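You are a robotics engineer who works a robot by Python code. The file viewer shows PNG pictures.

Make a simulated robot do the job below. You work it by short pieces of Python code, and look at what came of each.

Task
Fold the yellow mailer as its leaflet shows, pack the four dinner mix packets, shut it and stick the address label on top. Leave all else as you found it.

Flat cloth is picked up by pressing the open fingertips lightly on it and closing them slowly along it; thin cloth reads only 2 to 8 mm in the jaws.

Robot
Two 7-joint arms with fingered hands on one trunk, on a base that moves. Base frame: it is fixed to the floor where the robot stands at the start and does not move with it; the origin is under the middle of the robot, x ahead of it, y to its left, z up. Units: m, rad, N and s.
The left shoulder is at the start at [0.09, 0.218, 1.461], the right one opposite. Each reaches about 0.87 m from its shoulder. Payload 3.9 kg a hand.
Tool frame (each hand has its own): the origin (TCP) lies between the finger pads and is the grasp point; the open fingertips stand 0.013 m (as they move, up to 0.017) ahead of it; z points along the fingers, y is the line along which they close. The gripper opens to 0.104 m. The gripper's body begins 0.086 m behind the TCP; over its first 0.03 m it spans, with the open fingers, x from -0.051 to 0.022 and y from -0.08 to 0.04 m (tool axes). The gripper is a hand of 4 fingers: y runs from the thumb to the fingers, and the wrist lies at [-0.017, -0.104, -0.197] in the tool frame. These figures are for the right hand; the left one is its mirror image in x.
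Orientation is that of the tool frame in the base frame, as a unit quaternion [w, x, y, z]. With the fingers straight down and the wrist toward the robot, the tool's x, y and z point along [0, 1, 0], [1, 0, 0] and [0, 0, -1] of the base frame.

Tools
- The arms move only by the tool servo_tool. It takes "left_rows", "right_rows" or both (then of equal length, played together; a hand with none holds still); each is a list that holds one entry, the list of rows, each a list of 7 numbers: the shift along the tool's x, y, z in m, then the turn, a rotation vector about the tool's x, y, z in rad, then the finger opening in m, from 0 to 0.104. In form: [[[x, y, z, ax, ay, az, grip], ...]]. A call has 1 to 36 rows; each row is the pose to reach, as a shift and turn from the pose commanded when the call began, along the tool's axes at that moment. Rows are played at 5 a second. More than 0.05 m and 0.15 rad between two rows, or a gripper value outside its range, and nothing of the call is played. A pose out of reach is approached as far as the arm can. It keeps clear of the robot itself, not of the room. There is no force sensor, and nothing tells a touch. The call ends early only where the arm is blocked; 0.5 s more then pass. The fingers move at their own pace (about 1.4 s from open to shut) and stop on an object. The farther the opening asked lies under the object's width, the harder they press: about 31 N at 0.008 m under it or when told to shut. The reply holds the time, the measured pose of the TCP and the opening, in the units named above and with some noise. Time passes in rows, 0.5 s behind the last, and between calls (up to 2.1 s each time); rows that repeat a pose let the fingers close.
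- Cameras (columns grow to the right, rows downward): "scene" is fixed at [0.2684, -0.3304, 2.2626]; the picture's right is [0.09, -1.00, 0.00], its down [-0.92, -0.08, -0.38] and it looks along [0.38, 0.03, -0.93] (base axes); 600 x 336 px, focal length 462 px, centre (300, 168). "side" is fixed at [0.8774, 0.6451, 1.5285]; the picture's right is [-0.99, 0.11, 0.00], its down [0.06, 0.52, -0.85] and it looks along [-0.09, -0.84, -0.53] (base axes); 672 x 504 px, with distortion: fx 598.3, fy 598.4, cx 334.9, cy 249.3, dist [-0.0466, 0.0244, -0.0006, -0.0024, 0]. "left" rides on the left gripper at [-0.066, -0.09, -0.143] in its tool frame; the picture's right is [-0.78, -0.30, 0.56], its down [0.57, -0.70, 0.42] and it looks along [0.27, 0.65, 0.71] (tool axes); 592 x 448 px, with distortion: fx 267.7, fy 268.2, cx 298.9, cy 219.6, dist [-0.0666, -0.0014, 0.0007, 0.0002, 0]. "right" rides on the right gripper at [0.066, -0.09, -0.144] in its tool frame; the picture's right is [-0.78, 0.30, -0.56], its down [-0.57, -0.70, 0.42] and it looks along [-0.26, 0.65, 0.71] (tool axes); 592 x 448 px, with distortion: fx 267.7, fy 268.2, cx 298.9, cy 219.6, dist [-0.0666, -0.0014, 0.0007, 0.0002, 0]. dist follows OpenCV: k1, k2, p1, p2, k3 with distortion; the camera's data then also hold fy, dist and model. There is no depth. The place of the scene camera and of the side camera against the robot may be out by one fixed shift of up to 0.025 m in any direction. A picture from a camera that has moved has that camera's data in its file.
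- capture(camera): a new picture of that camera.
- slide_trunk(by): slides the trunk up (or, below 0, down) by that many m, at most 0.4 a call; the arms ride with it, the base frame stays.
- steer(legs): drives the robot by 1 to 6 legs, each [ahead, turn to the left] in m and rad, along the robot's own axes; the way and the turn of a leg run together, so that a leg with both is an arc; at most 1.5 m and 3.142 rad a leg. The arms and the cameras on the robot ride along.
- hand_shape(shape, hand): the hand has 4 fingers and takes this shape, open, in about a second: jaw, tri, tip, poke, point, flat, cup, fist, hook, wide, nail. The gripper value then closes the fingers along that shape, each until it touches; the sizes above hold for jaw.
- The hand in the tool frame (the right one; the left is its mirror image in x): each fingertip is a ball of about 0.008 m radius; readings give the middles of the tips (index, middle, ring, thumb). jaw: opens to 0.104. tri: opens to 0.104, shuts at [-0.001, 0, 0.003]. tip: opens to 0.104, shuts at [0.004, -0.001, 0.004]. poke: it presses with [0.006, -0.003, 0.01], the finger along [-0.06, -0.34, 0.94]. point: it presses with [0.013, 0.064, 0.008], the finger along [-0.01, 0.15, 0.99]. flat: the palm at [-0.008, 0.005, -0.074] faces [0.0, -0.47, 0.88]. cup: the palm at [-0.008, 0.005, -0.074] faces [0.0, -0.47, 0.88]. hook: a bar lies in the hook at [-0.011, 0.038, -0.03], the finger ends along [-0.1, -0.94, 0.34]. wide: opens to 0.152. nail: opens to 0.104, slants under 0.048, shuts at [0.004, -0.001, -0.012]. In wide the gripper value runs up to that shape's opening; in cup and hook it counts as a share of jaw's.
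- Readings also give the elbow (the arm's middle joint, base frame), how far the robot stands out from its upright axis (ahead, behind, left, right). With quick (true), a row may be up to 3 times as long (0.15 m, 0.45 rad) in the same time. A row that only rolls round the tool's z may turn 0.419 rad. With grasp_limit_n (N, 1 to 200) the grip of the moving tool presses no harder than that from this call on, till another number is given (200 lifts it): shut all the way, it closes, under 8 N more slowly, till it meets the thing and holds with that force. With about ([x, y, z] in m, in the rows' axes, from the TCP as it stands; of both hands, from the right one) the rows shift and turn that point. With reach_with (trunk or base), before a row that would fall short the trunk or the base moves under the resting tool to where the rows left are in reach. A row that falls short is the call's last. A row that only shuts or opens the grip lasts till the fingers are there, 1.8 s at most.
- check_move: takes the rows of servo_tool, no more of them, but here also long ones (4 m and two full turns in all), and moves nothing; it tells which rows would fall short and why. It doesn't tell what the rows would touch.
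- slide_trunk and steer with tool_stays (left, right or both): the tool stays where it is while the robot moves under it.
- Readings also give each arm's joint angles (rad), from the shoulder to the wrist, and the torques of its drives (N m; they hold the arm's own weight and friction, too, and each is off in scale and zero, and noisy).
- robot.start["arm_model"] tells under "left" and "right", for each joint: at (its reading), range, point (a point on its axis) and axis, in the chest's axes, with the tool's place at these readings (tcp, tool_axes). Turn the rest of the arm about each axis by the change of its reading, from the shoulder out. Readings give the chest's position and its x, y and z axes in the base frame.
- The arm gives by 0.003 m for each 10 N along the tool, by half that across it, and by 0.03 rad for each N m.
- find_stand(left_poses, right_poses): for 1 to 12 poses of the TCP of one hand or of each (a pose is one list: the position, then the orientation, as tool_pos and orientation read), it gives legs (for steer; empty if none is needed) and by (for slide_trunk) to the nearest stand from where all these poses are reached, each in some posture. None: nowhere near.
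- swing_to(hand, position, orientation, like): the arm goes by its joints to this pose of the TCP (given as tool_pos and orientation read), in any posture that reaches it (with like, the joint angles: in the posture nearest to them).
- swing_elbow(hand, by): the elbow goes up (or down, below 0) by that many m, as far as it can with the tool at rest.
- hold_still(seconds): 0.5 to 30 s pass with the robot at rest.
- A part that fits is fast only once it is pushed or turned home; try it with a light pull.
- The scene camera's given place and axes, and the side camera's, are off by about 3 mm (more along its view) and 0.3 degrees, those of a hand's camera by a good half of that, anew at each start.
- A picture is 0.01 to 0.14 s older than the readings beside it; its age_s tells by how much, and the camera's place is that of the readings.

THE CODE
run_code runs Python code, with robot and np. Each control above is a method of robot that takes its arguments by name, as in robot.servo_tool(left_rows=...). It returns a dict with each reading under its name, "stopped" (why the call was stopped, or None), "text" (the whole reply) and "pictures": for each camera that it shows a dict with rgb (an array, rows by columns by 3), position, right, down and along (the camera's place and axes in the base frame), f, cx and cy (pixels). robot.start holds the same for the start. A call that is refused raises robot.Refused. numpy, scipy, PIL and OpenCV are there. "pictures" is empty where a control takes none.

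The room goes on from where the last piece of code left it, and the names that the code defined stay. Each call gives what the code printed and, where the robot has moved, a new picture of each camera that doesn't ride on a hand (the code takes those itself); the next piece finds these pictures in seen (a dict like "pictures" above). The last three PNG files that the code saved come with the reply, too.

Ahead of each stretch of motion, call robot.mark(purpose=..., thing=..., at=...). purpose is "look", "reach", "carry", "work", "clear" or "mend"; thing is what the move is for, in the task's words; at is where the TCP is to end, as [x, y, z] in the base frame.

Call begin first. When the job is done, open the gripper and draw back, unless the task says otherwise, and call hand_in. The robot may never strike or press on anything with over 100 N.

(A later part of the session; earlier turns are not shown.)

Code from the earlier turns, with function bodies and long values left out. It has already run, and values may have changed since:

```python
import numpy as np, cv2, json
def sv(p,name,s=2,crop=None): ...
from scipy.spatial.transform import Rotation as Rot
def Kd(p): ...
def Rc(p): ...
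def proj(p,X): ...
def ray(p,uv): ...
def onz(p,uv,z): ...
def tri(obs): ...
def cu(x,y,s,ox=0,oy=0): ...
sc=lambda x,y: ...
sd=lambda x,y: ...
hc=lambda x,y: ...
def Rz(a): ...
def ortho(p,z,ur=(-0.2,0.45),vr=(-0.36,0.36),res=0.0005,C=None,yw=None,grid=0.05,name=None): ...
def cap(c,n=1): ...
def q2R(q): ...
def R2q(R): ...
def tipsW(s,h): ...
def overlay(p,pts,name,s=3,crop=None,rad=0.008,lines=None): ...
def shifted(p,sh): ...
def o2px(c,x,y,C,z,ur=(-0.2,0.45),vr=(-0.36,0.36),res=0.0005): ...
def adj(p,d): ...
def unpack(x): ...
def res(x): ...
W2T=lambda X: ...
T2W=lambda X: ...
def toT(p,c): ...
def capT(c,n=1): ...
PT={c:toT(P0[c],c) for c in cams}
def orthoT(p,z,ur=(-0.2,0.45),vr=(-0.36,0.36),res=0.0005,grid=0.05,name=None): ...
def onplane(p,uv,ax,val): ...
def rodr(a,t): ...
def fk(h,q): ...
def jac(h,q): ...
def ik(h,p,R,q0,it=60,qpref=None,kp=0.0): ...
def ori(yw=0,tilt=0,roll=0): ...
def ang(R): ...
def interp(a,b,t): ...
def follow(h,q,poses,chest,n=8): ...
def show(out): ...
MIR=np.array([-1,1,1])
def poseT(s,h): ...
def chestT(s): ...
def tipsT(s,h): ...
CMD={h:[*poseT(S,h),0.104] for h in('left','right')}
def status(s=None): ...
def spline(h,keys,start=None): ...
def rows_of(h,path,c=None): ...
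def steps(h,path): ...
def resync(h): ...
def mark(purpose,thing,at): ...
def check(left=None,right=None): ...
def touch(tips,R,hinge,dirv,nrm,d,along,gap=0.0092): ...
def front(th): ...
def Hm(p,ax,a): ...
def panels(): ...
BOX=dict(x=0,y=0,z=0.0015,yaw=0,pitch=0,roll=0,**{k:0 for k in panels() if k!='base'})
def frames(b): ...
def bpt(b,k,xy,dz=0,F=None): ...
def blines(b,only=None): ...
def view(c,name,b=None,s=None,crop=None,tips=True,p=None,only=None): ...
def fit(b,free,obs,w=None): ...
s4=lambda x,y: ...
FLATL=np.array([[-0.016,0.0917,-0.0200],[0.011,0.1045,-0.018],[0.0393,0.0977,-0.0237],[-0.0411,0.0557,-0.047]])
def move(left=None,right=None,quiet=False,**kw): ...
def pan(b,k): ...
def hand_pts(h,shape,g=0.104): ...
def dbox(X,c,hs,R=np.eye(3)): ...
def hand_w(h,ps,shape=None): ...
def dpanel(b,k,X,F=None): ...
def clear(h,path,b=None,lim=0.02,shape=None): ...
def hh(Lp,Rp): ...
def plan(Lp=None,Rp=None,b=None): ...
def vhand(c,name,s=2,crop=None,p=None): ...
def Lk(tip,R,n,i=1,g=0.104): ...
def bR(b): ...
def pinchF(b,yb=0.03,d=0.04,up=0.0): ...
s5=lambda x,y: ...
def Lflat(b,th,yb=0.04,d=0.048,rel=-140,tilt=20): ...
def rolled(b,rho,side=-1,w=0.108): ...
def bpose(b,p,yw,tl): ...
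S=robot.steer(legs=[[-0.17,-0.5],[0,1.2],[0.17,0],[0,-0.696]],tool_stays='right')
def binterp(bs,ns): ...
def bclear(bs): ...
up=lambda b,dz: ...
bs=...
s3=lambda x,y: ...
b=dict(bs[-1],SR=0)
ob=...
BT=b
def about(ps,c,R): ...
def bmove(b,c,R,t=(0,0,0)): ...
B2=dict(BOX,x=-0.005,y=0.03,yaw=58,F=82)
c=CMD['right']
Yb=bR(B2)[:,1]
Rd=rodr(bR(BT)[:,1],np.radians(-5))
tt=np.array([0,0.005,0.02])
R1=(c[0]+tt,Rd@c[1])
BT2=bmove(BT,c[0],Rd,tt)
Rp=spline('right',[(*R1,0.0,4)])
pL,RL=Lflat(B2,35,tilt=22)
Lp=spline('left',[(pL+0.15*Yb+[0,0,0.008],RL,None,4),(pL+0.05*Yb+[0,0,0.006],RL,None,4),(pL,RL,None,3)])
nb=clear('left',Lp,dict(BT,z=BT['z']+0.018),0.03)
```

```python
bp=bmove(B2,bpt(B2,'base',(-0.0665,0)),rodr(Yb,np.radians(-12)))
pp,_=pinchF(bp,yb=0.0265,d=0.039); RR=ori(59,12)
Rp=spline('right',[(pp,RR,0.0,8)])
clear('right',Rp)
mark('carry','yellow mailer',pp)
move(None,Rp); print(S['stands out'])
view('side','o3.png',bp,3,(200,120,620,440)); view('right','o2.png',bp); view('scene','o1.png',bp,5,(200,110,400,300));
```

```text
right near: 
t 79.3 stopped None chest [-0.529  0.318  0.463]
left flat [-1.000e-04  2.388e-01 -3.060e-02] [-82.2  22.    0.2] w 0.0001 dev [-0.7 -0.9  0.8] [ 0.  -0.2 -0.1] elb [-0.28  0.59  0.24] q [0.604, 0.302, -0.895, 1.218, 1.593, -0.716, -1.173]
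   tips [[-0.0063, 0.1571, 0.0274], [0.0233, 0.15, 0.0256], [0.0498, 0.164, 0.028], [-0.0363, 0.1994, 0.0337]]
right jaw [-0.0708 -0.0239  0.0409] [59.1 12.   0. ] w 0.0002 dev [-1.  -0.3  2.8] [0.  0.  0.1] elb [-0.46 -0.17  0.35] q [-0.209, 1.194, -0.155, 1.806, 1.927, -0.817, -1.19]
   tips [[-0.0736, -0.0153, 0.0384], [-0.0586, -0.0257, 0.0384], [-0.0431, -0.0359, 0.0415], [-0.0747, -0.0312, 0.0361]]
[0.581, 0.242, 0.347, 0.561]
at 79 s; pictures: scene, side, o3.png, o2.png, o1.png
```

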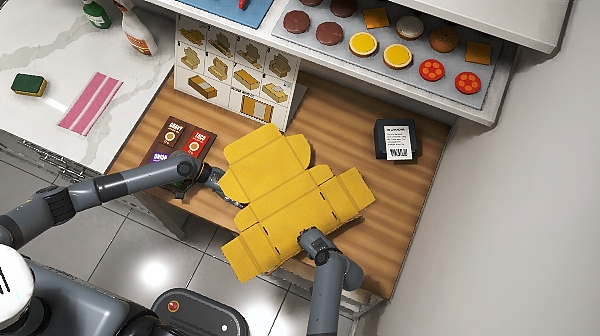

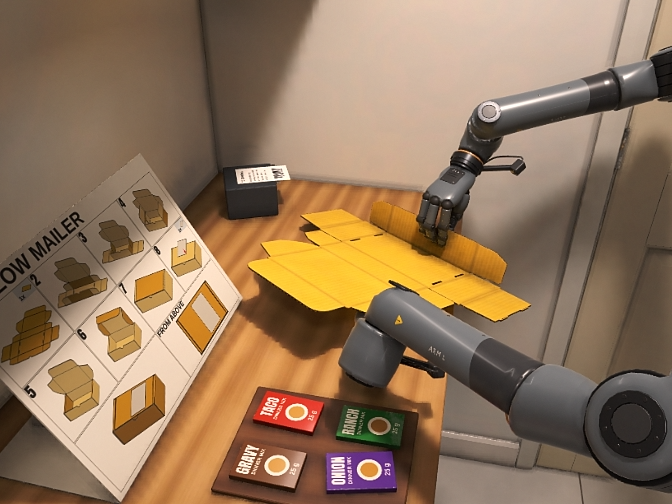

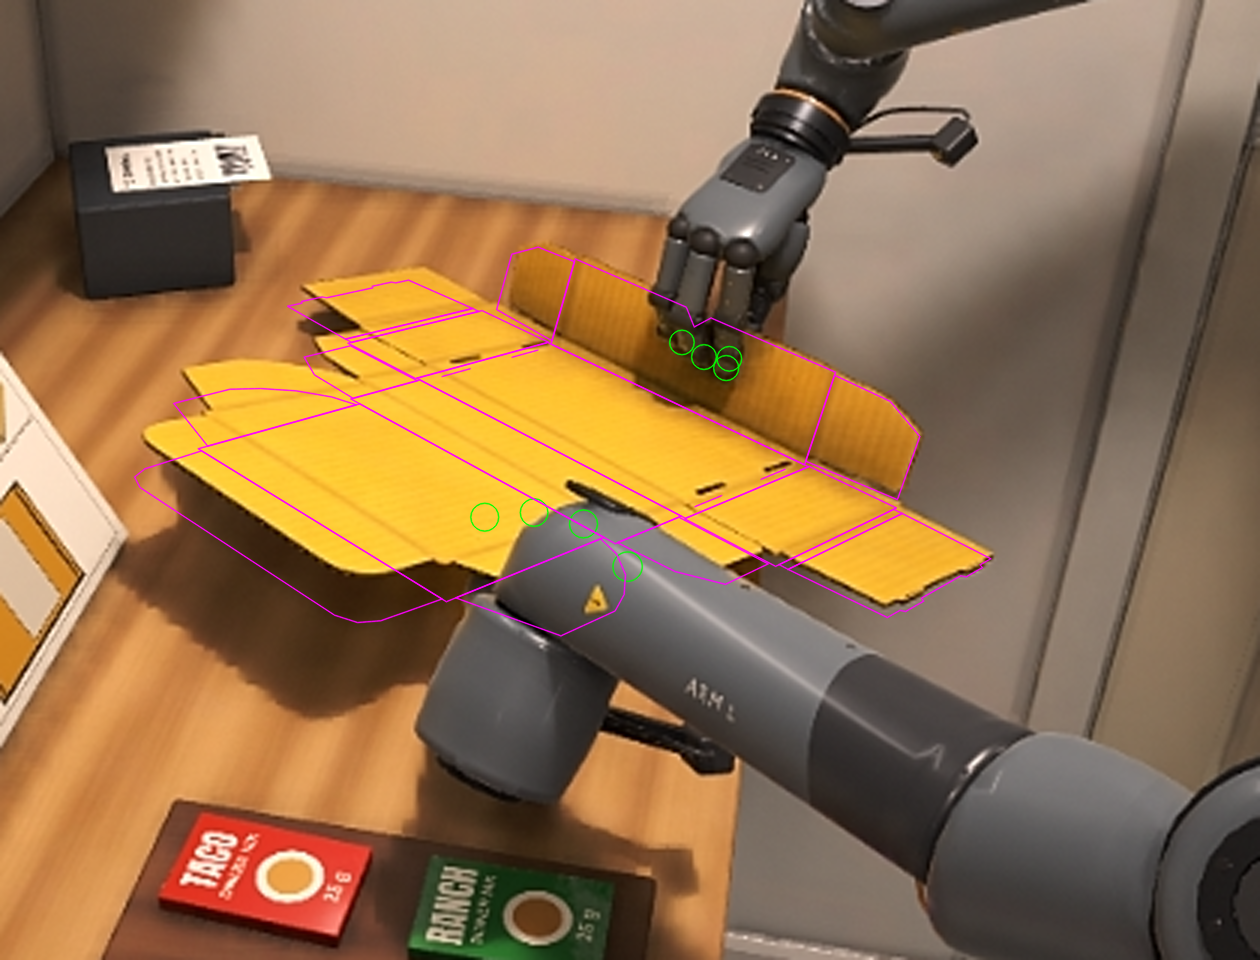

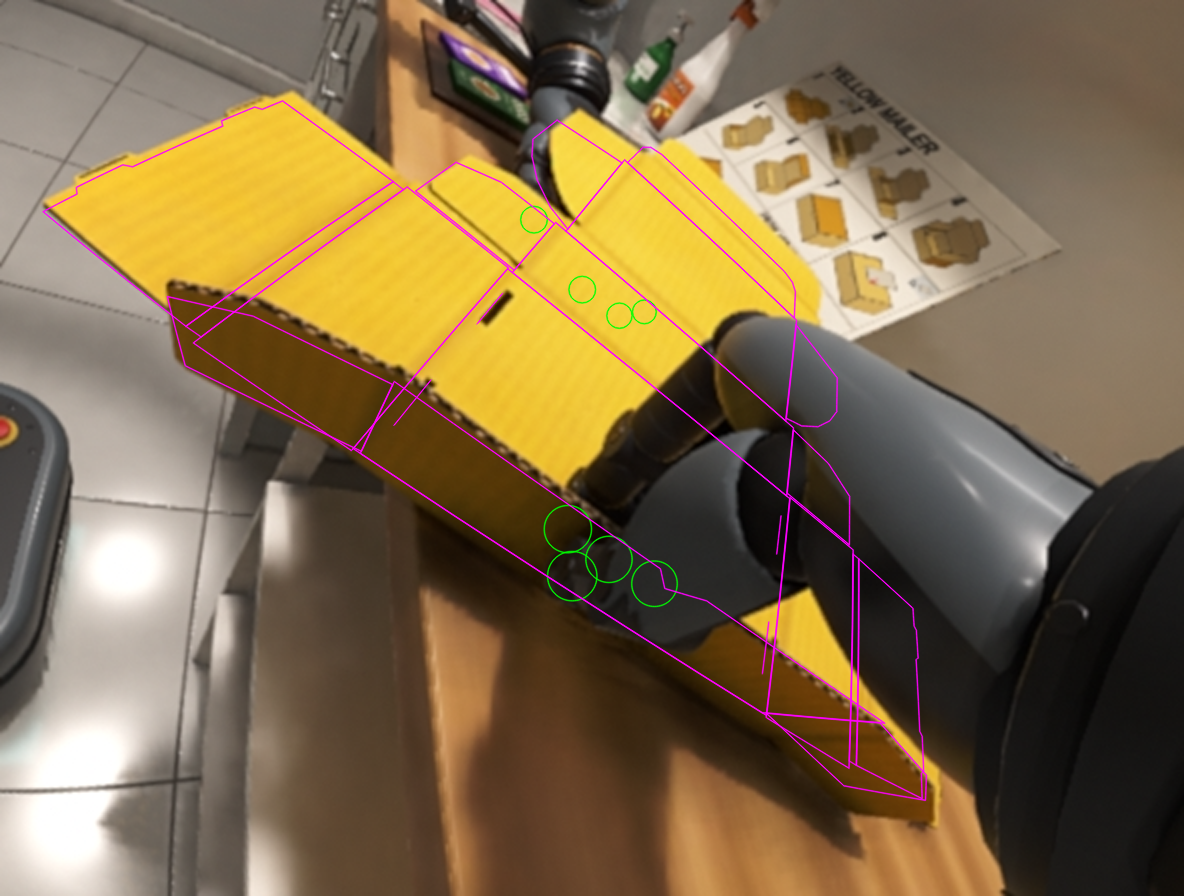

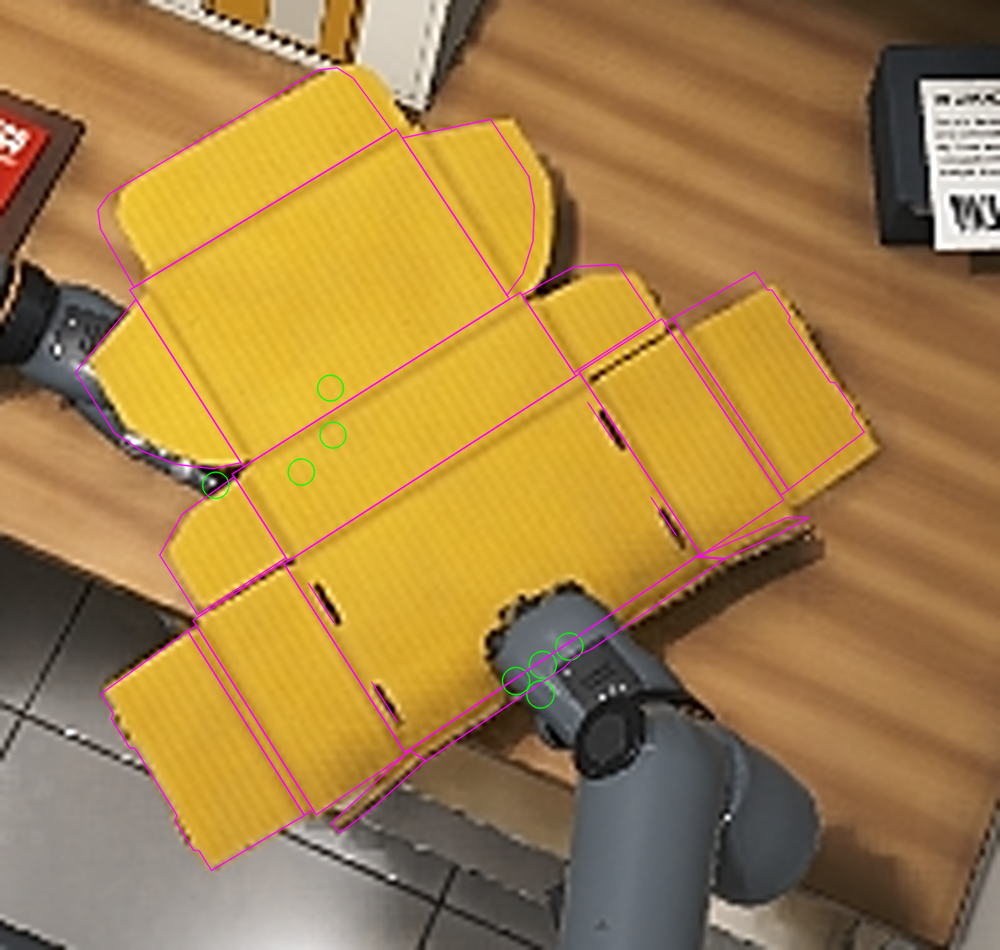

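```python
s6=lambda x,y:cu(x,y,5,200,110)
b=dict(bp)
ob=[('side','base',(0.035,0.102),s3(711,488)),('side','base',(-0.035,0.102),s3(777,466)),('side','base',(0.035,-0.102),s3(466,359)),
('side','IL',(0.0605,0.2385),s3(888,603)),('side','IL',(-0.0605,0.2385),s3(993,555)),('side','IR',(0.0605,-0.2385),s3(302,287)),('side','wR',(0.232,-0.151),s3(183,371)),('side','eFL',(-0.111,0.167),s3(921,433)),
('scene','base',(0.035,0.102),s6(328,604)),('scene','base',(-0.035,0.102),s6(386,702)),('scene','base',(0.035,-0.102),s6(612,429)),('scene','base',(-0.035,-0.102),s6(671,528)),('scene','wL',(0.232,0.151),s6(89,368)),('scene','wR',(0.232,-0.151),s6(512,118)),
('right','base',(0.035,0.102),hc(497,308)),('right','wL',(0.232,0.151),hc(579,109)),('right','eFL',(-0.111,0.167),hc(168,282))]
fit(b,['x','y','z','yaw','pitch','roll','F','B','lid'],ob); BT=b
hF=bpt(b,'base',(-0.0665,0)); print(hF, bpt(b,'base',(-0.0665,-0.1)))
Xb=Rz(np.radians(b['yaw']))[:,0]; cc=hF+0.0665*Xb
B2=dict(BOX,x=cc[0],y=cc[1],yaw=b['yaw'],F=83); print(B2['x'],B2['y'])
_hp=hand_pts
def hand_pts(h,shape,g=0.104):
    P=_hp(h,shape,g)
    if shape=='flat': return P
    a=min(g/0.104,1); m=MIR if h=='left' else 1; d={n:p for n,p,r in P}; tm=np.array([0,-0.042-0.012*a,-0.037]); tb=d['tb']*m; tt=d['ttip']*m
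    new={'td':(tt+tm)/2,'tm':tm,'tp':(tm+tb)/2+[0,-0.004,0],'tb':tb+[0,-0.005,0]}
    return [(n,new[n]*m if n in new else p,r) for n,p,r in P]
def jt(g,h='right'): return np.array([p for n,p,r in hand_pts(h,'jaw',g) if n.endswith('tip')])
def place(h,b,xyz,yw,tl,g,n,i=3,roll=0):
    """pose that puts tip i (None: TCP) at box-frame xyz (z over the table)"""
    R=Rz(np.radians(b['yaw']))@ori(yw,tl,roll); P=np.array([b['x'],b['y'],0])+Rz(np.radians(b['yaw']))@np.array(xyz,float)
    return (P-(R@jt(g,h)[i] if i is not None else 0),R,g,n)
def inb(b,X): return (np.array(X)-[b['x'],b['y'],0])@Rz(np.radians(b['yaw']))
print(inb(B2,tipsT(S,'right')).round(4),inb(B2,tipsT(S,'left')).round(4))
Rp=spline('right',[place('right',B2,(-0.096,0.03,0.036),1,12,0.012,1),place('right',B2,(-0.095,0.04,0.036),0,10,0.075,5),place('right',B2,(-0.084,0.045,0.022),0,3,0.075,3),place('right',B2,(-0.079,0.045,0.0085),0,-3,0.075,3)])
print(inb(B2,Rp[-1][0]+jt(0.075)@Rp[-1][1].T).round(4))
plan(None,Rp); clear('right',Rp[:6],BT);clear('right',Rp[-1:],dict(B2,B=110));
```

```text
{'x': -0.0089, 'y': 0.0215, 'z': 0.0191, 'yaw': 56.2, 'pitch': -14.5, 'roll': 0.3, 'F': 89.2, 'B': 0.4, 'lid': 0.0} res [0.2 0.3 0.3 0.9 0.4 1.  0.9 0.2 0.1 0.9 0.3 0.5 0.9 0.4 0.8 1.3 0. ]
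[-0.0446326  -0.03198503  0.00245385] [ 0.03858344 -0.08743636  0.00196256]
-0.00768654781456523 0.023307284424904394
[[-0.0687  0.0334  0.0384]
 [-0.069   0.0151  0.0384]
 [-0.0689 -0.0035  0.0415]
 [-0.0826  0.0254  0.0361]] [[0.112  0.0732 0.0274]
 [0.1225 0.0446 0.0256]
 [0.1489 0.0304 0.028 ]
 [0.1305 0.1216 0.0337]]
[[ 0.0117  0.0556  0.0013]
 [ 0.0117  0.034   0.0013]
 [ 0.012   0.0114  0.0053]
 [-0.079   0.045   0.0085]]
right n 12 steps [0.011 0.048]
  err 0.000 ymin -0.18 marg 0.57
  q [ 0.02  1.22 -0.53  1.91  1.38 -0.73 -0.6 ] err 0.000 elb [-0.41 -0.17  0.35] wr [-0.1  -0.07  0.21] ymin -0.17 marg 0.60 j4
every row is in reach
right 
  right near: table -7mm(itip@11)
  hand-hand (np.float64(0.077), 'itip', 'ipip', 11)
  right near: F -1mm(itip@0)
  right near: table -7mm(itip@0), base -9mm(itip@0), F -8mm(tp@0), B 12mm(mpip@0), lid 13mm(mpip@0)
at 79 s; pictures: scene, side
```

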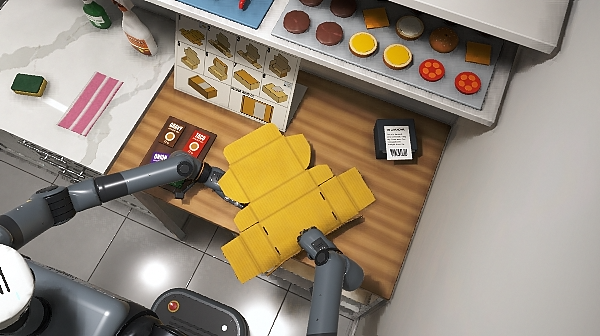

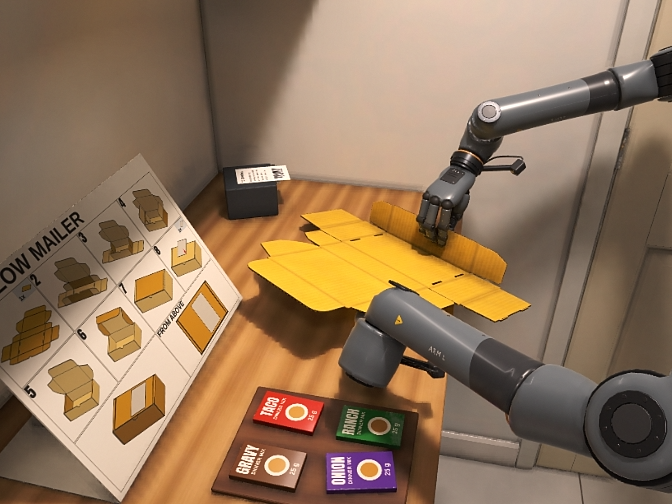

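```python
Rp=spline('right',[place('right',B2,(-0.094,0.028,0.036),1,12,0.012,1),place('right',B2,(-0.096,0.04,0.036),0,10,0.075,5),place('right',B2,(-0.086,0.045,0.024),0,3,0.075,3),place('right',B2,(-0.080,0.045,0.0128),0,-3,0.075,3)])
mark('work','back wall of the yellow mailer',Rp[-1][0])
move(None,Rp); print(inb(B2,tipsT(S,'right')).round(4),inb(B2,tipsT(S,'left')).round(4),S['right_joint torques'],S['left_joint torques'])
b=dict(B2,B=35)
view('side','o3.png',b,3,(200,120,620,440)); view('right','o2.png',b); view('scene','o1.png',b,5,(200,110,400,300));
```

```text
t 82.2 stopped None chest [-0.53   0.32   0.465]
left flat [-0.0021  0.2403 -0.0331] [-82.2  21.5   0.4] w 0.0961 dev [-2.7  0.6 -1.7] [ 0.5 -0.3 -0.1] elb [-0.27  0.59  0.24] q [0.606, 0.297, -0.901, 1.208, 1.588, -0.712, -1.175]
   tips [[-0.0081, 0.1619, 0.0202], [0.0213, 0.151, 0.0223], [0.0477, 0.1651, 0.0249], [-0.0384, 0.2003, 0.0308]]
right jaw [-0.0642  0.0204  0.0209] [56.4 -1.7 -0.4] w 0.0706 dev [0.  0.8 8.9] [ 0.9 -1.   0.2] elb [-0.42 -0.17  0.35] q [0.005, 1.241, -0.497, 1.937, 1.419, -0.721, -0.618]
   tips [[-0.0498, 0.0625, 0.0153], [-0.0315, 0.0498, 0.0166], [-0.0119, 0.0394, 0.0195], [-0.0893, -0.0191, 0.0192]]
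[[ 0.0092  0.0568  0.0153]
 [ 0.0088  0.0345  0.0166]
 [ 0.011   0.0125  0.0195]
 [-0.0806  0.0444  0.0192]] [[0.115  0.0773 0.0202]
 [0.1223 0.0468 0.0223]
 [0.1487 0.0327 0.0249]
 [0.1301 0.1239 0.0308]] [3.12, 9.51, 3.32, 0.99, -0.44, -0.12, -0.19] [18.81, -1.82, 6.26, 10.28, 0.97, 0.46, 0.37]
at 82 s; pictures: scene, side, o3.png, o2.png, o1.png
```

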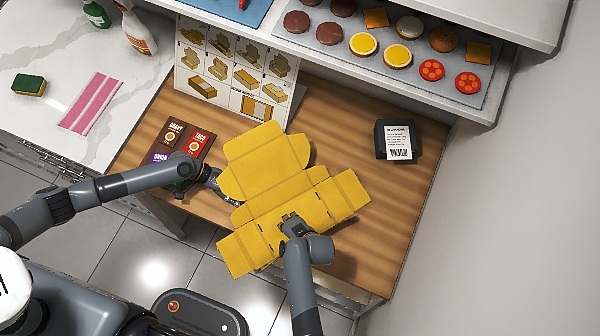

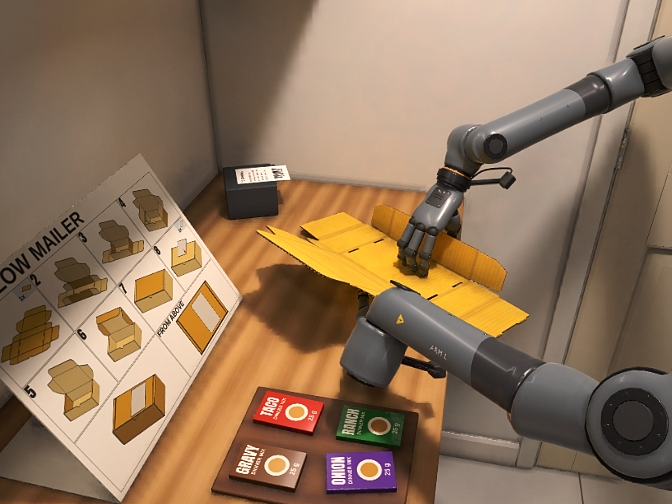

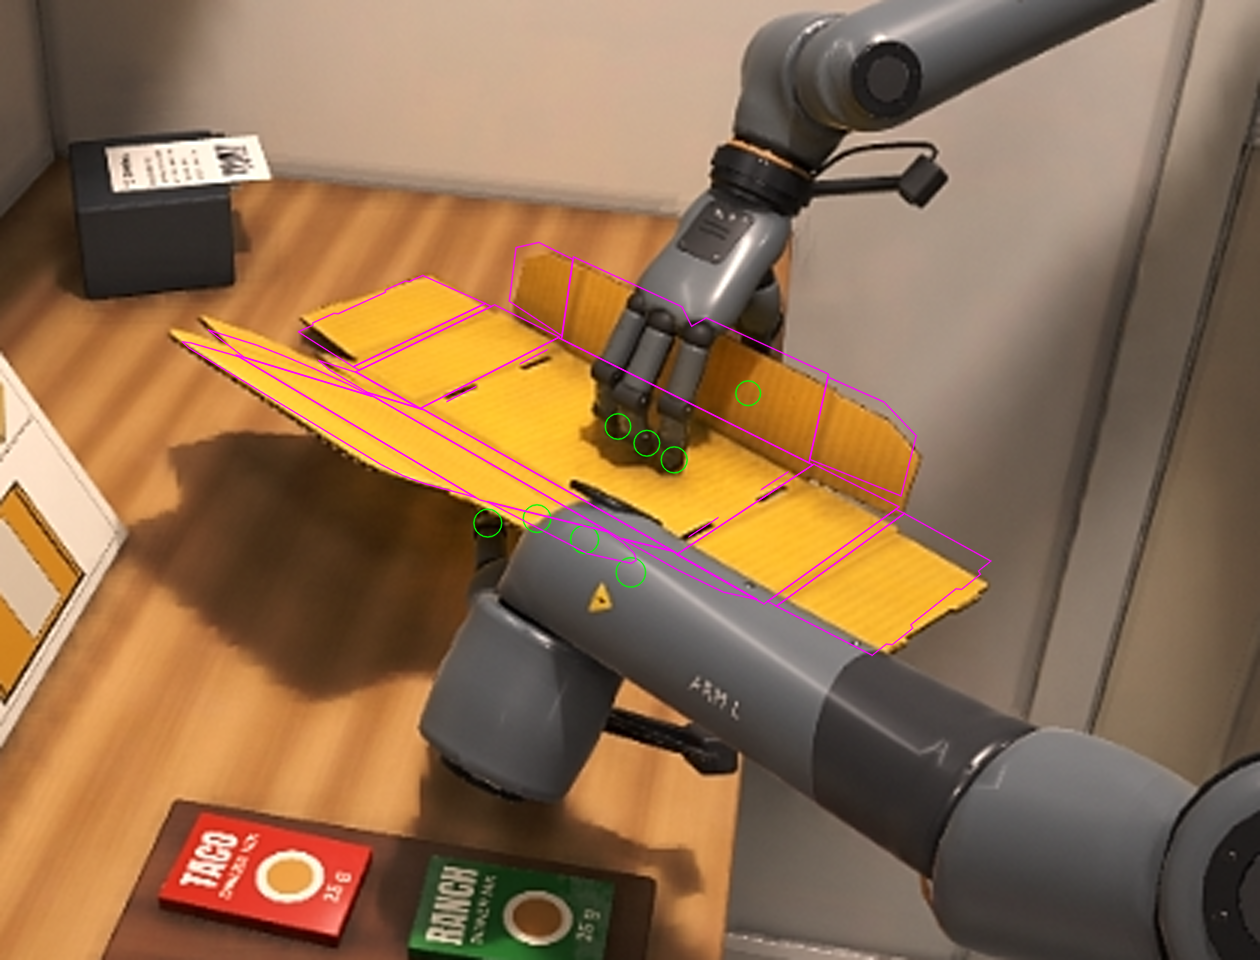

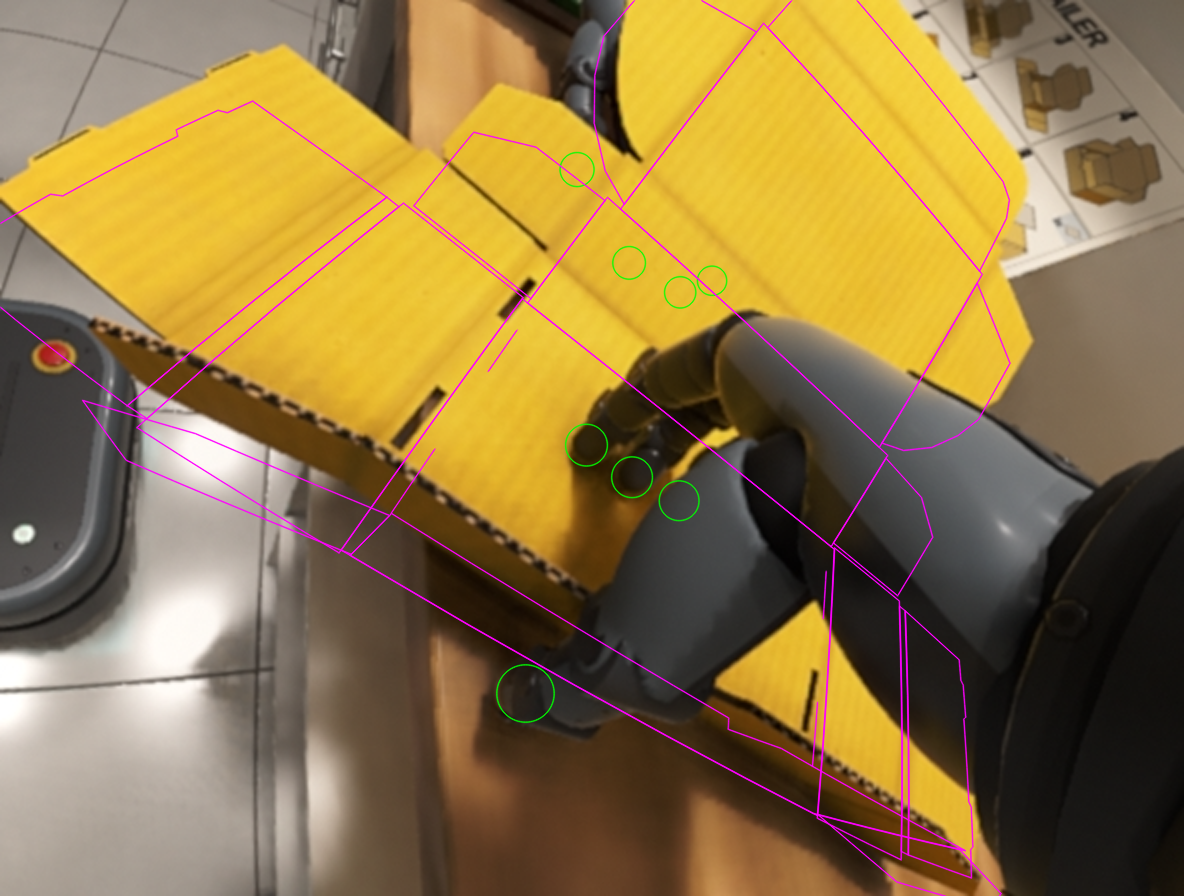

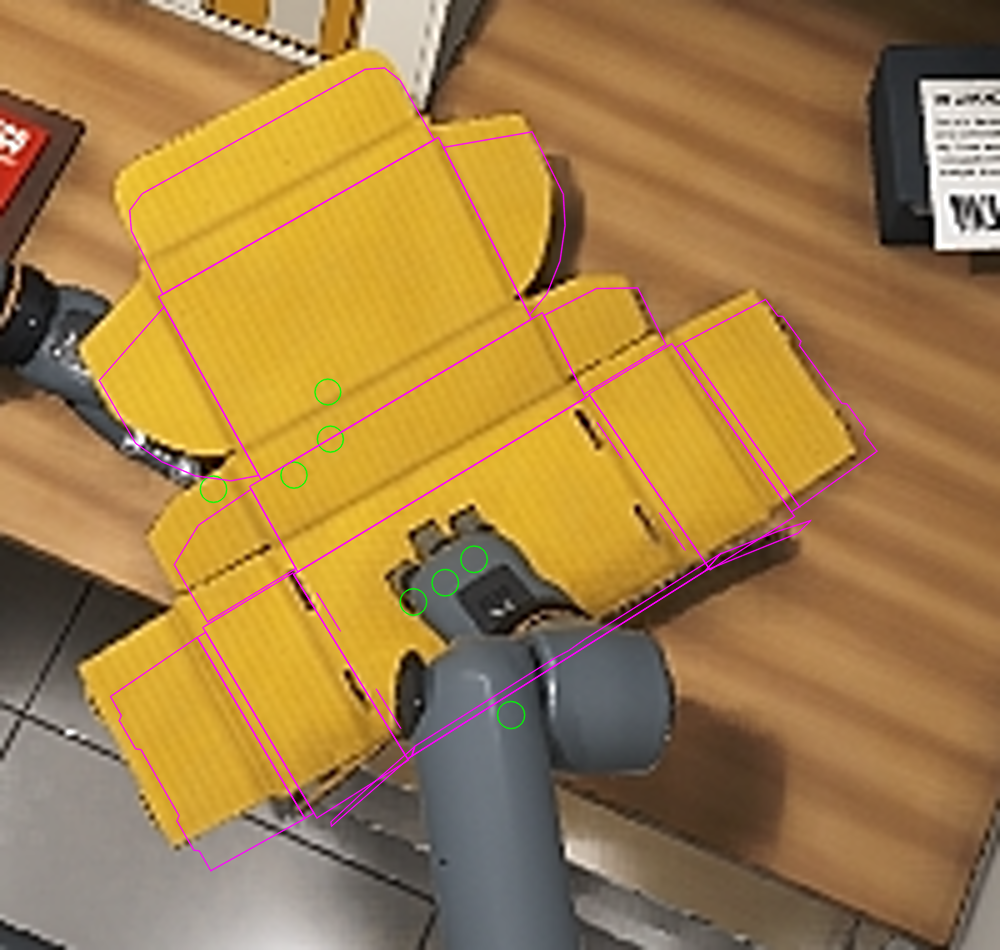

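```python
b=dict(B2,B=25,pitch=-5)
ob=[('side','base',(0.035,0.102),s3(697,532)),('side','base',(-0.035,0.102),s3(769,496)),('side','base',(0.035,-0.102),s3(460,392)),('side','base',(-0.035,-0.102),s3(536,362)),
('side','IL',(-0.0605,0.2385),s3(988,584)),('side','IR',(0.0605,-0.2385),s3(301,319)),('side','wR',(0.232,-0.151),s3(201,318)),('side','eFL',(-0.111,0.167),s3(921,457)),
('scene','base',(0.035,0.102),s6(303,590)),('scene','base',(-0.035,0.102),s6(358,689)),('scene','base',(0.035,-0.102),s6(589,429)),('scene','base',(-0.035,-0.102),s6(645,523)),('scene','wL',(0.232,0.151),s6(78,347)),('scene','wR',(0.232,-0.151),s6(523,114)),('scene','eBL',(0.111,0.167),s6(147,534)),
('right','base',(0.035,0.102),hc(517,299)),('right','base',(-0.035,0.102),hc(419,418)),('right','eBL',(0.111,0.167),hc(499,84)),('right','eFL',(-0.111,0.167),hc(92,321)),('right','wR',(0.232,-0.151),hc(1033,341))]
fit(b,['x','y','z','yaw','pitch','roll','F','B','lid'],ob); BT=b
hF=bpt(b,'base',(-0.0665,0)); print(hF)
Xb=Rz(np.radians(b['yaw']))[:,0]; cc=hF+0.0665*Xb
B2=dict(BOX,x=cc[0],y=cc[1],yaw=b['yaw'],F=83); print(B2['x'],B2['y'])
print(inb(B2,tipsT(S,'right')).round(4),inb(B2,tipsT(S,'left')).round(4))
h,dv,nr,ax=pan(b,'B'); print([(round(float((t-h)@dv),4),round(float((t-h)@nr),4)) for t in tipsT(S,'left')])
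view('right','o2.png',b,p=PT['right']);
```

```text
{'x': -0.0074, 'y': 0.0401, 'z': 0.0088, 'yaw': 54.0, 'pitch': -5.5, 'roll': -0.1, 'F': 80.6, 'B': 30.2, 'lid': -0.0} res [0.5 0.6 0.8 0.5 0.7 0.7 2.3 0.7 0.5 0.3 0.2 0.7 0.1 0.2 0.2 0.2 0.3 0.8
 0.1 0.7]
[-0.04633755 -0.01342102  0.00232184]
-0.0072520732017284165 0.04038023574243147
[[-0.0071  0.0474  0.0153]
 [-0.0066  0.0251  0.0166]
 [-0.0035  0.0032  0.0195]
 [-0.0963  0.0315  0.0192]] [[0.0978 0.0721 0.0202]
 [0.1063 0.0419 0.0223]
 [0.1332 0.0288 0.0249]
 [0.1111 0.1192 0.0308]]
[(0.0289, 0.0144), (0.037, 0.0177), (0.0603, 0.0314), (0.046, 0.0135)]
at 82 s; pictures: o2.png
```

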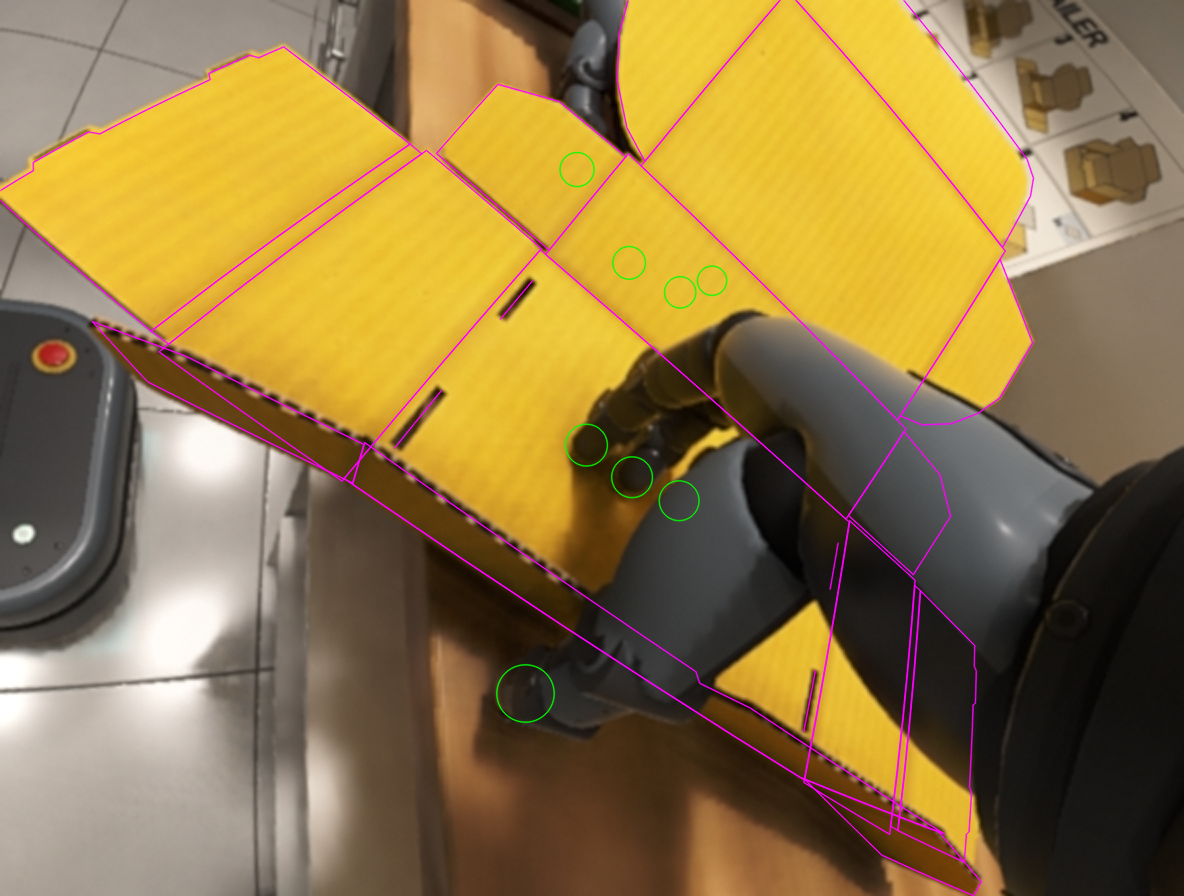

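```python
def LB(b,th,d=0.054,yb=0.068,yw=-86,tilt=20,gap=0.0092,i=0):
    h,dv,nr,ax=pan(dict(b,B=th),'B'); R=ori(yw,tilt); Yb=bR(b)[:,1]
    return h+d*dv+gap*nr+yb*Yb-R@FLATL[i],R,0.104
keys=[(*LB(B2,36,0.046,yw=-83,tilt=21,gap=0.012),3),(*LB(B2,52,0.054,yw=-85,tilt=18,gap=0.011),3),(*LB(B2,72,0.054,yw=-87,tilt=13),3),(*LB(B2,92,0.054,yw=-88,tilt=8),3),(*LB(B2,110,0.054,yw=-89,tilt=3),3),(*LB(B2,124,0.054,yw=-90,tilt=-2),3)]
Lp=spline('left',keys)
c=CMD['right']; Rp=spline('right',[(c[0]+[0,0,-0.002],None,None,3)])
plan(Lp,Rp); 
for k,th in zip(keys,(36,52,72,92,110,124)): clear('left',[k[:3]],dict(B2,B=th),0.012)
clear('right',[(*poseT(S,'right'),0.07)],dict(B2,B=122),0.03); bclear([dict(B2,B=t) for t in range(30,130,10)])
```

```text
left n 18 steps [0.009 0.036]
  err 0.000 ymin 0.27 marg 0.68
  q [ 0.88  0.29 -1.15  1.38  1.22 -0.95 -0.55] err 0.000 elb [-0.22  0.57  0.3 ] wr [-0.    0.31  0.23] ymin 0.27 marg 0.69 j2
right n 18 steps [0.001 0.   ]
  err 0.000 ymin -0.17 marg 0.60
  q [ 0.02  1.22 -0.53  1.91  1.39 -0.73 -0.61] err 0.000 elb [-0.41 -0.17  0.35] wr [-0.1  -0.07  0.21] ymin -0.17 marg 0.61 j4
every row is in reach
left 
  left near: table 11mm(itip@2)
  right near: table -4mm(itip@2)
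  hand-hand (np.float64(0.023), 'itip', 'ipip', 17)
  left near: table 11mm(itip@0), B 3mm(itip@0), lid 4mm(id@0), eBL 3mm(ttip@0), wL 4mm(ttip@0)
  left near: B 2mm(itip@0), lid 5mm(itip@0), eBL 12mm(ttip@0), wL 5mm(ttip@0)
  left near: B -0mm(itip@0), lid 3mm(itip@0), wL 10mm(ttip@0)
  left near: B -0mm(itip@0), lid 3mm(itip@0)
  left near: B -0mm(itip@0), lid 3mm(itip@0)
  left near: B -0mm(itip@0), lid 3mm(itip@0)
  right near: table 8mm(itip@0), base 5mm(itip@0), F 9mm(tp@0), B 14mm(rpip@0), lid 6mm(rpip@0), tuck 22mm(flange@0)
  box near {'table': (0.002, 9)}
at 82 s; pictures: scene, side
```

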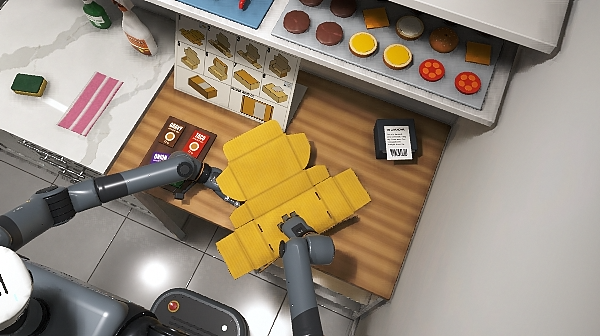

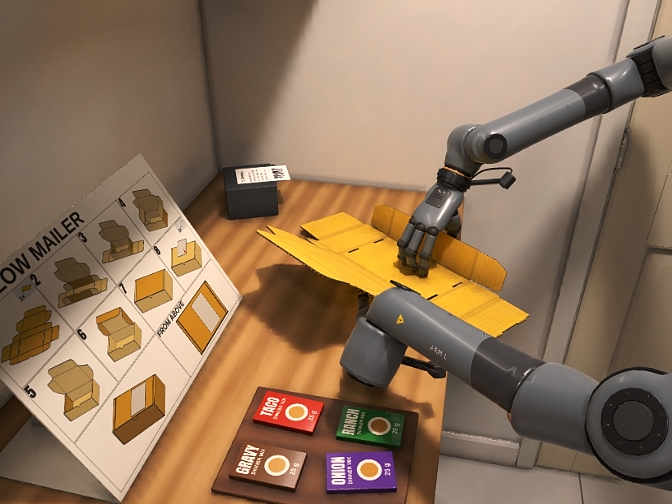

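```python
mark('work','back wall of the yellow mailer',Lp[-1][0])
move(Lp,Rp); print(inb(B2,tipsT(S,'right')).round(4),inb(B2,tipsT(S,'left')).round(4),S['right_joint torques'],S['left_joint torques'],np.round((np.array(S['left_fingertips'])-FLATL)*1000,1))
b=dict(B2,B=118)
view('side','o3.png',b,3,(200,120,620,440)); view('right','o2.png',b); view('scene','o1.png',b,5,(200,110,400,300));
```

```text
t 86.6 stopped None chest [-0.53   0.32   0.465]
left flat [-0.0217  0.2086  0.0363] [-89.9  -1.5  -0. ] w 0.0 dev [-1.2  0.4  1.7] [-0.5  0.   0.1] elb [-0.23  0.58  0.3 ] q [0.876, 0.3, -1.143, 1.403, 1.222, -0.955, -0.548]
   tips [[-0.0387, 0.112, 0.0606], [-0.0103, 0.1026, 0.0514], [0.0178, 0.1112, 0.0576], [-0.0627, 0.1517, 0.0818]]
right jaw [-0.0632  0.0201  0.0161] [56.2 -2.  -0.6] w 0.0746 dev [1.1 0.5 6.1] [ 0.5 -1.1  0. ] elb [-0.41 -0.17  0.36] q [0.007, 1.234, -0.506, 1.932, 1.398, -0.717, -0.611]
   tips [[-0.0473, 0.0638, 0.01], [-0.0283, 0.0526, 0.0105], [-0.0108, 0.039, 0.0147], [-0.0884, -0.0193, 0.0146]]
[[-0.0046  0.0461  0.01  ]
 [-0.0025  0.0242  0.0105]
 [-0.0032  0.0021  0.0147]
 [-0.096   0.0306  0.0146]] [[0.0395 0.0676 0.0606]
 [0.0485 0.0391 0.0514]
 [0.072  0.0214 0.0576]
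 [0.0575 0.1103 0.0818]] [4.74, 10.34, 5.2, 1.96, -0.18, -0.13, -0.05] [16.13, -0.81, 5.24, 5.41, -0.29, 0.24, -0.06] [[-1.2  4.2 -6.8]
 [ 0.2  1.1  0.1]
 [ 0.  -0.8 -0.2]
 [ 0.   0.   0. ]]
at 87 s; pictures: scene, side, o3.png, o2.png, o1.png
```

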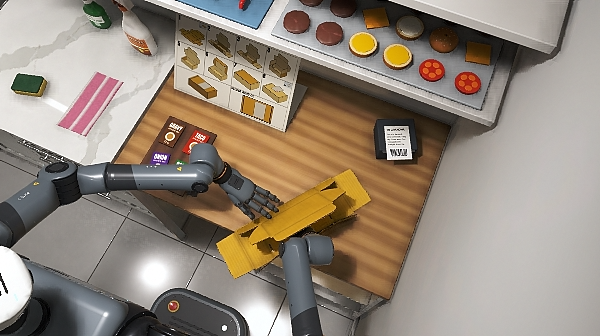

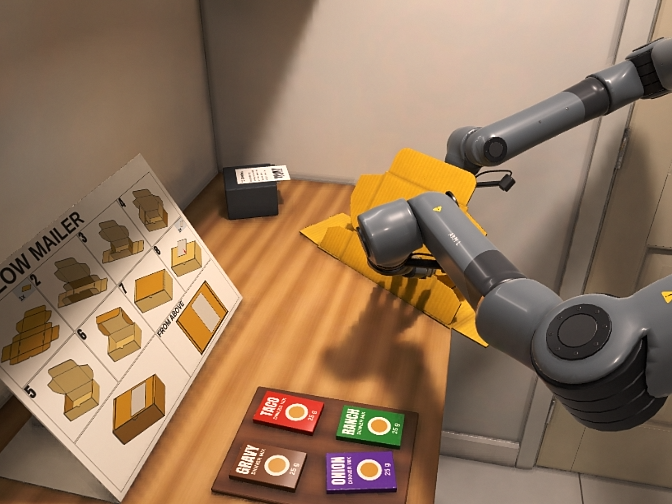

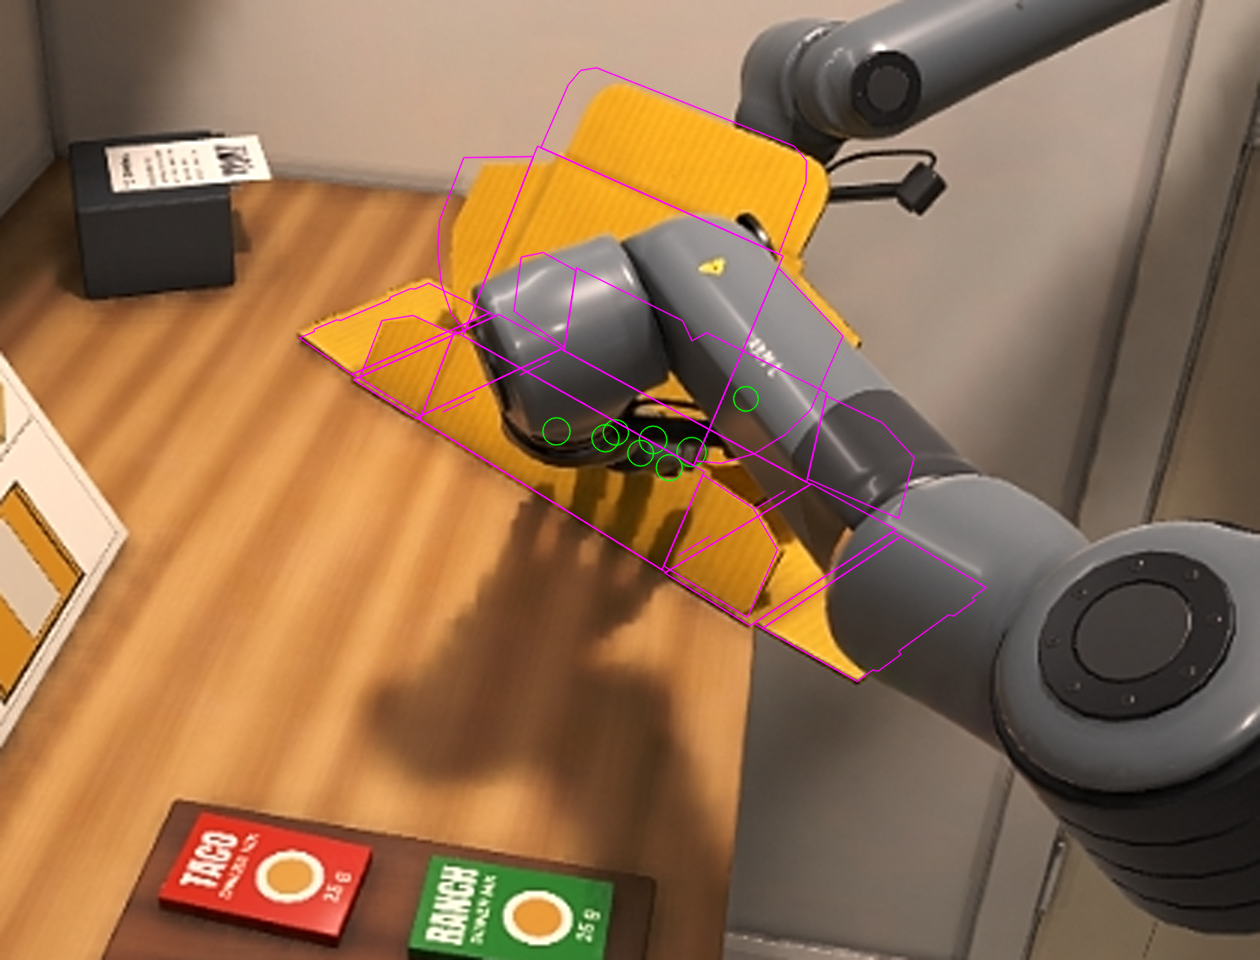

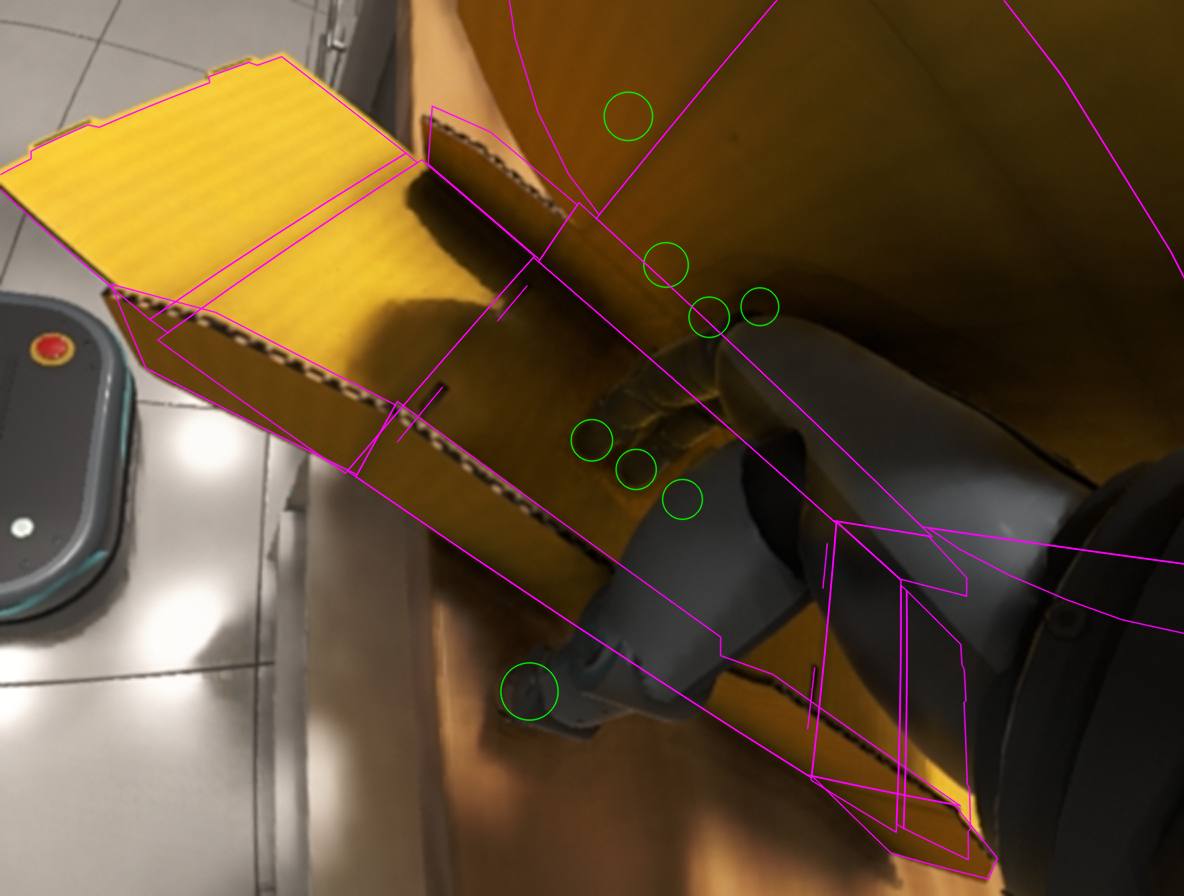

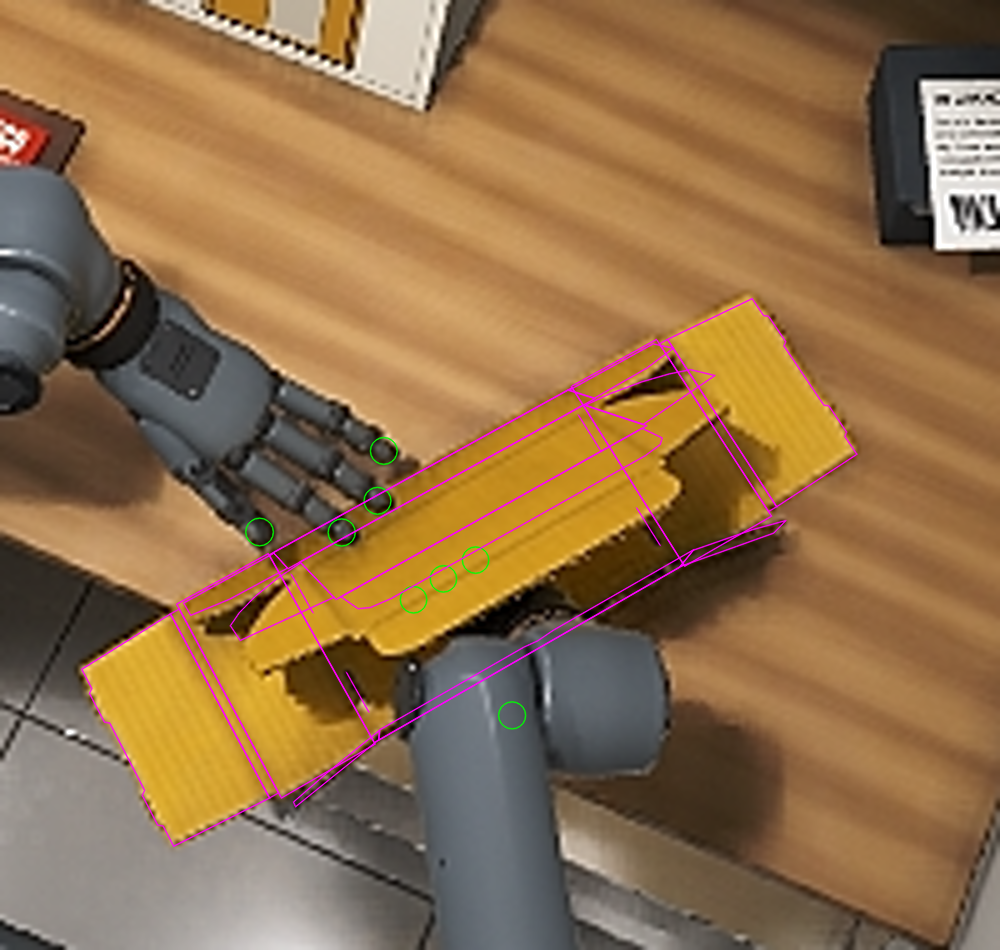

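```python
B2.update(F=81,B=124)
c=CMD['right']; dev=poseT(S,'right')[0]-c[0]
Rp=spline('right',[place('right',B2,(-0.0785,0.031,0.0095),2,-3,0.057,3),place('right',B2,(-0.0772,0.035,0.0135),1,6,0.04,3),place('right',B2,(-0.0772,0.038,0.0135),0,18,0.008,4)])
print(inb(B2,c[0]+jt(0.075)@c[1].T).round(4)); print(inb(B2,Rp[2][0]+jt(0.057)@Rp[2][1].T).round(4))
c=CMD['left']; h,dv,nr,ax=pan(B2,'B'); t0=c[0]+c[1]@FLATL[1]
keys=[(None,None,None,9)]
for dth,ex,tl,n in[(9,0.001,-4,2),(17,0.003,-6,2),(23,0.005,-8,2)]:
    t=h+rodr(ax,np.radians(dth))@(t0-h)-[0,0,ex]; keys.append(Lk(t,ori(-90,tl),n)); print(inb(B2,keys[-1][0]+FLATL@keys[-1][1].T).round(3).tolist())
Lp=spline('left',keys)
plan(Lp,Rp); clear('right',Rp[-1:],dict(B2,B=146),0.02); clear('right',Rp[-1:],dict(B2,B=146,lid=-10),0.02);
```

```text
[[-0.0055  0.0463  0.0036]
 [-0.0047  0.0247  0.0036]
 [-0.0036  0.0021  0.0076]
 [-0.0958  0.0321  0.0108]]
[[-0.0061  0.0433  0.0036]
 [-0.0054  0.0225  0.0036]
 [-0.0044  0.0008  0.0076]
 [-0.0785  0.031   0.0095]]
[[0.037, 0.068, 0.048], [0.042, 0.039, 0.045], [0.064, 0.02, 0.051], [0.049, 0.108, 0.077]]
[[0.031, 0.068, 0.042], [0.036, 0.039, 0.039], [0.058, 0.019, 0.045], [0.043, 0.108, 0.073]]
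[[0.026, 0.068, 0.037], [0.032, 0.039, 0.034], [0.054, 0.019, 0.04], [0.038, 0.107, 0.069]]
left n 15 steps [0.004 0.022]
  err 0.000 ymin 0.24 marg 0.62
  q [ 0.93  0.22 -1.21  1.34  1.16 -1.01 -0.45] err 0.000 elb [-0.22  0.55  0.3 ] wr [-0.01  0.27  0.24] ymin 0.24 marg 0.62 j2
right n 15 steps [0.006 0.069]
  err 0.000 ymin -0.17 marg 0.60
  q [-0.26  1.12 -0.19  1.83  1.96 -0.67 -1.23] err 0.000 elb [-0.47 -0.16  0.33] wr [-0.16 -0.13  0.17] ymin -0.16 marg 0.68 j4
every row is in reach
left 
  left near: 
  right near: table -4mm(mtip@1)
  hand-hand (np.float64(0.019), 'mtip', 'ipip', 2)
  right near: table 6mm(ttip@0), base 7mm(ttip@0), F -1mm(ttip@0), lid -13mm(palm@0), tuck -14mm(palm@0)
  right near: table 6mm(ttip@0), base 7mm(ttip@0), F -1mm(ttip@0), lid -6mm(mmcp@0), tuck 9mm(palm@0)
at 87 s; pictures: scene, side
```

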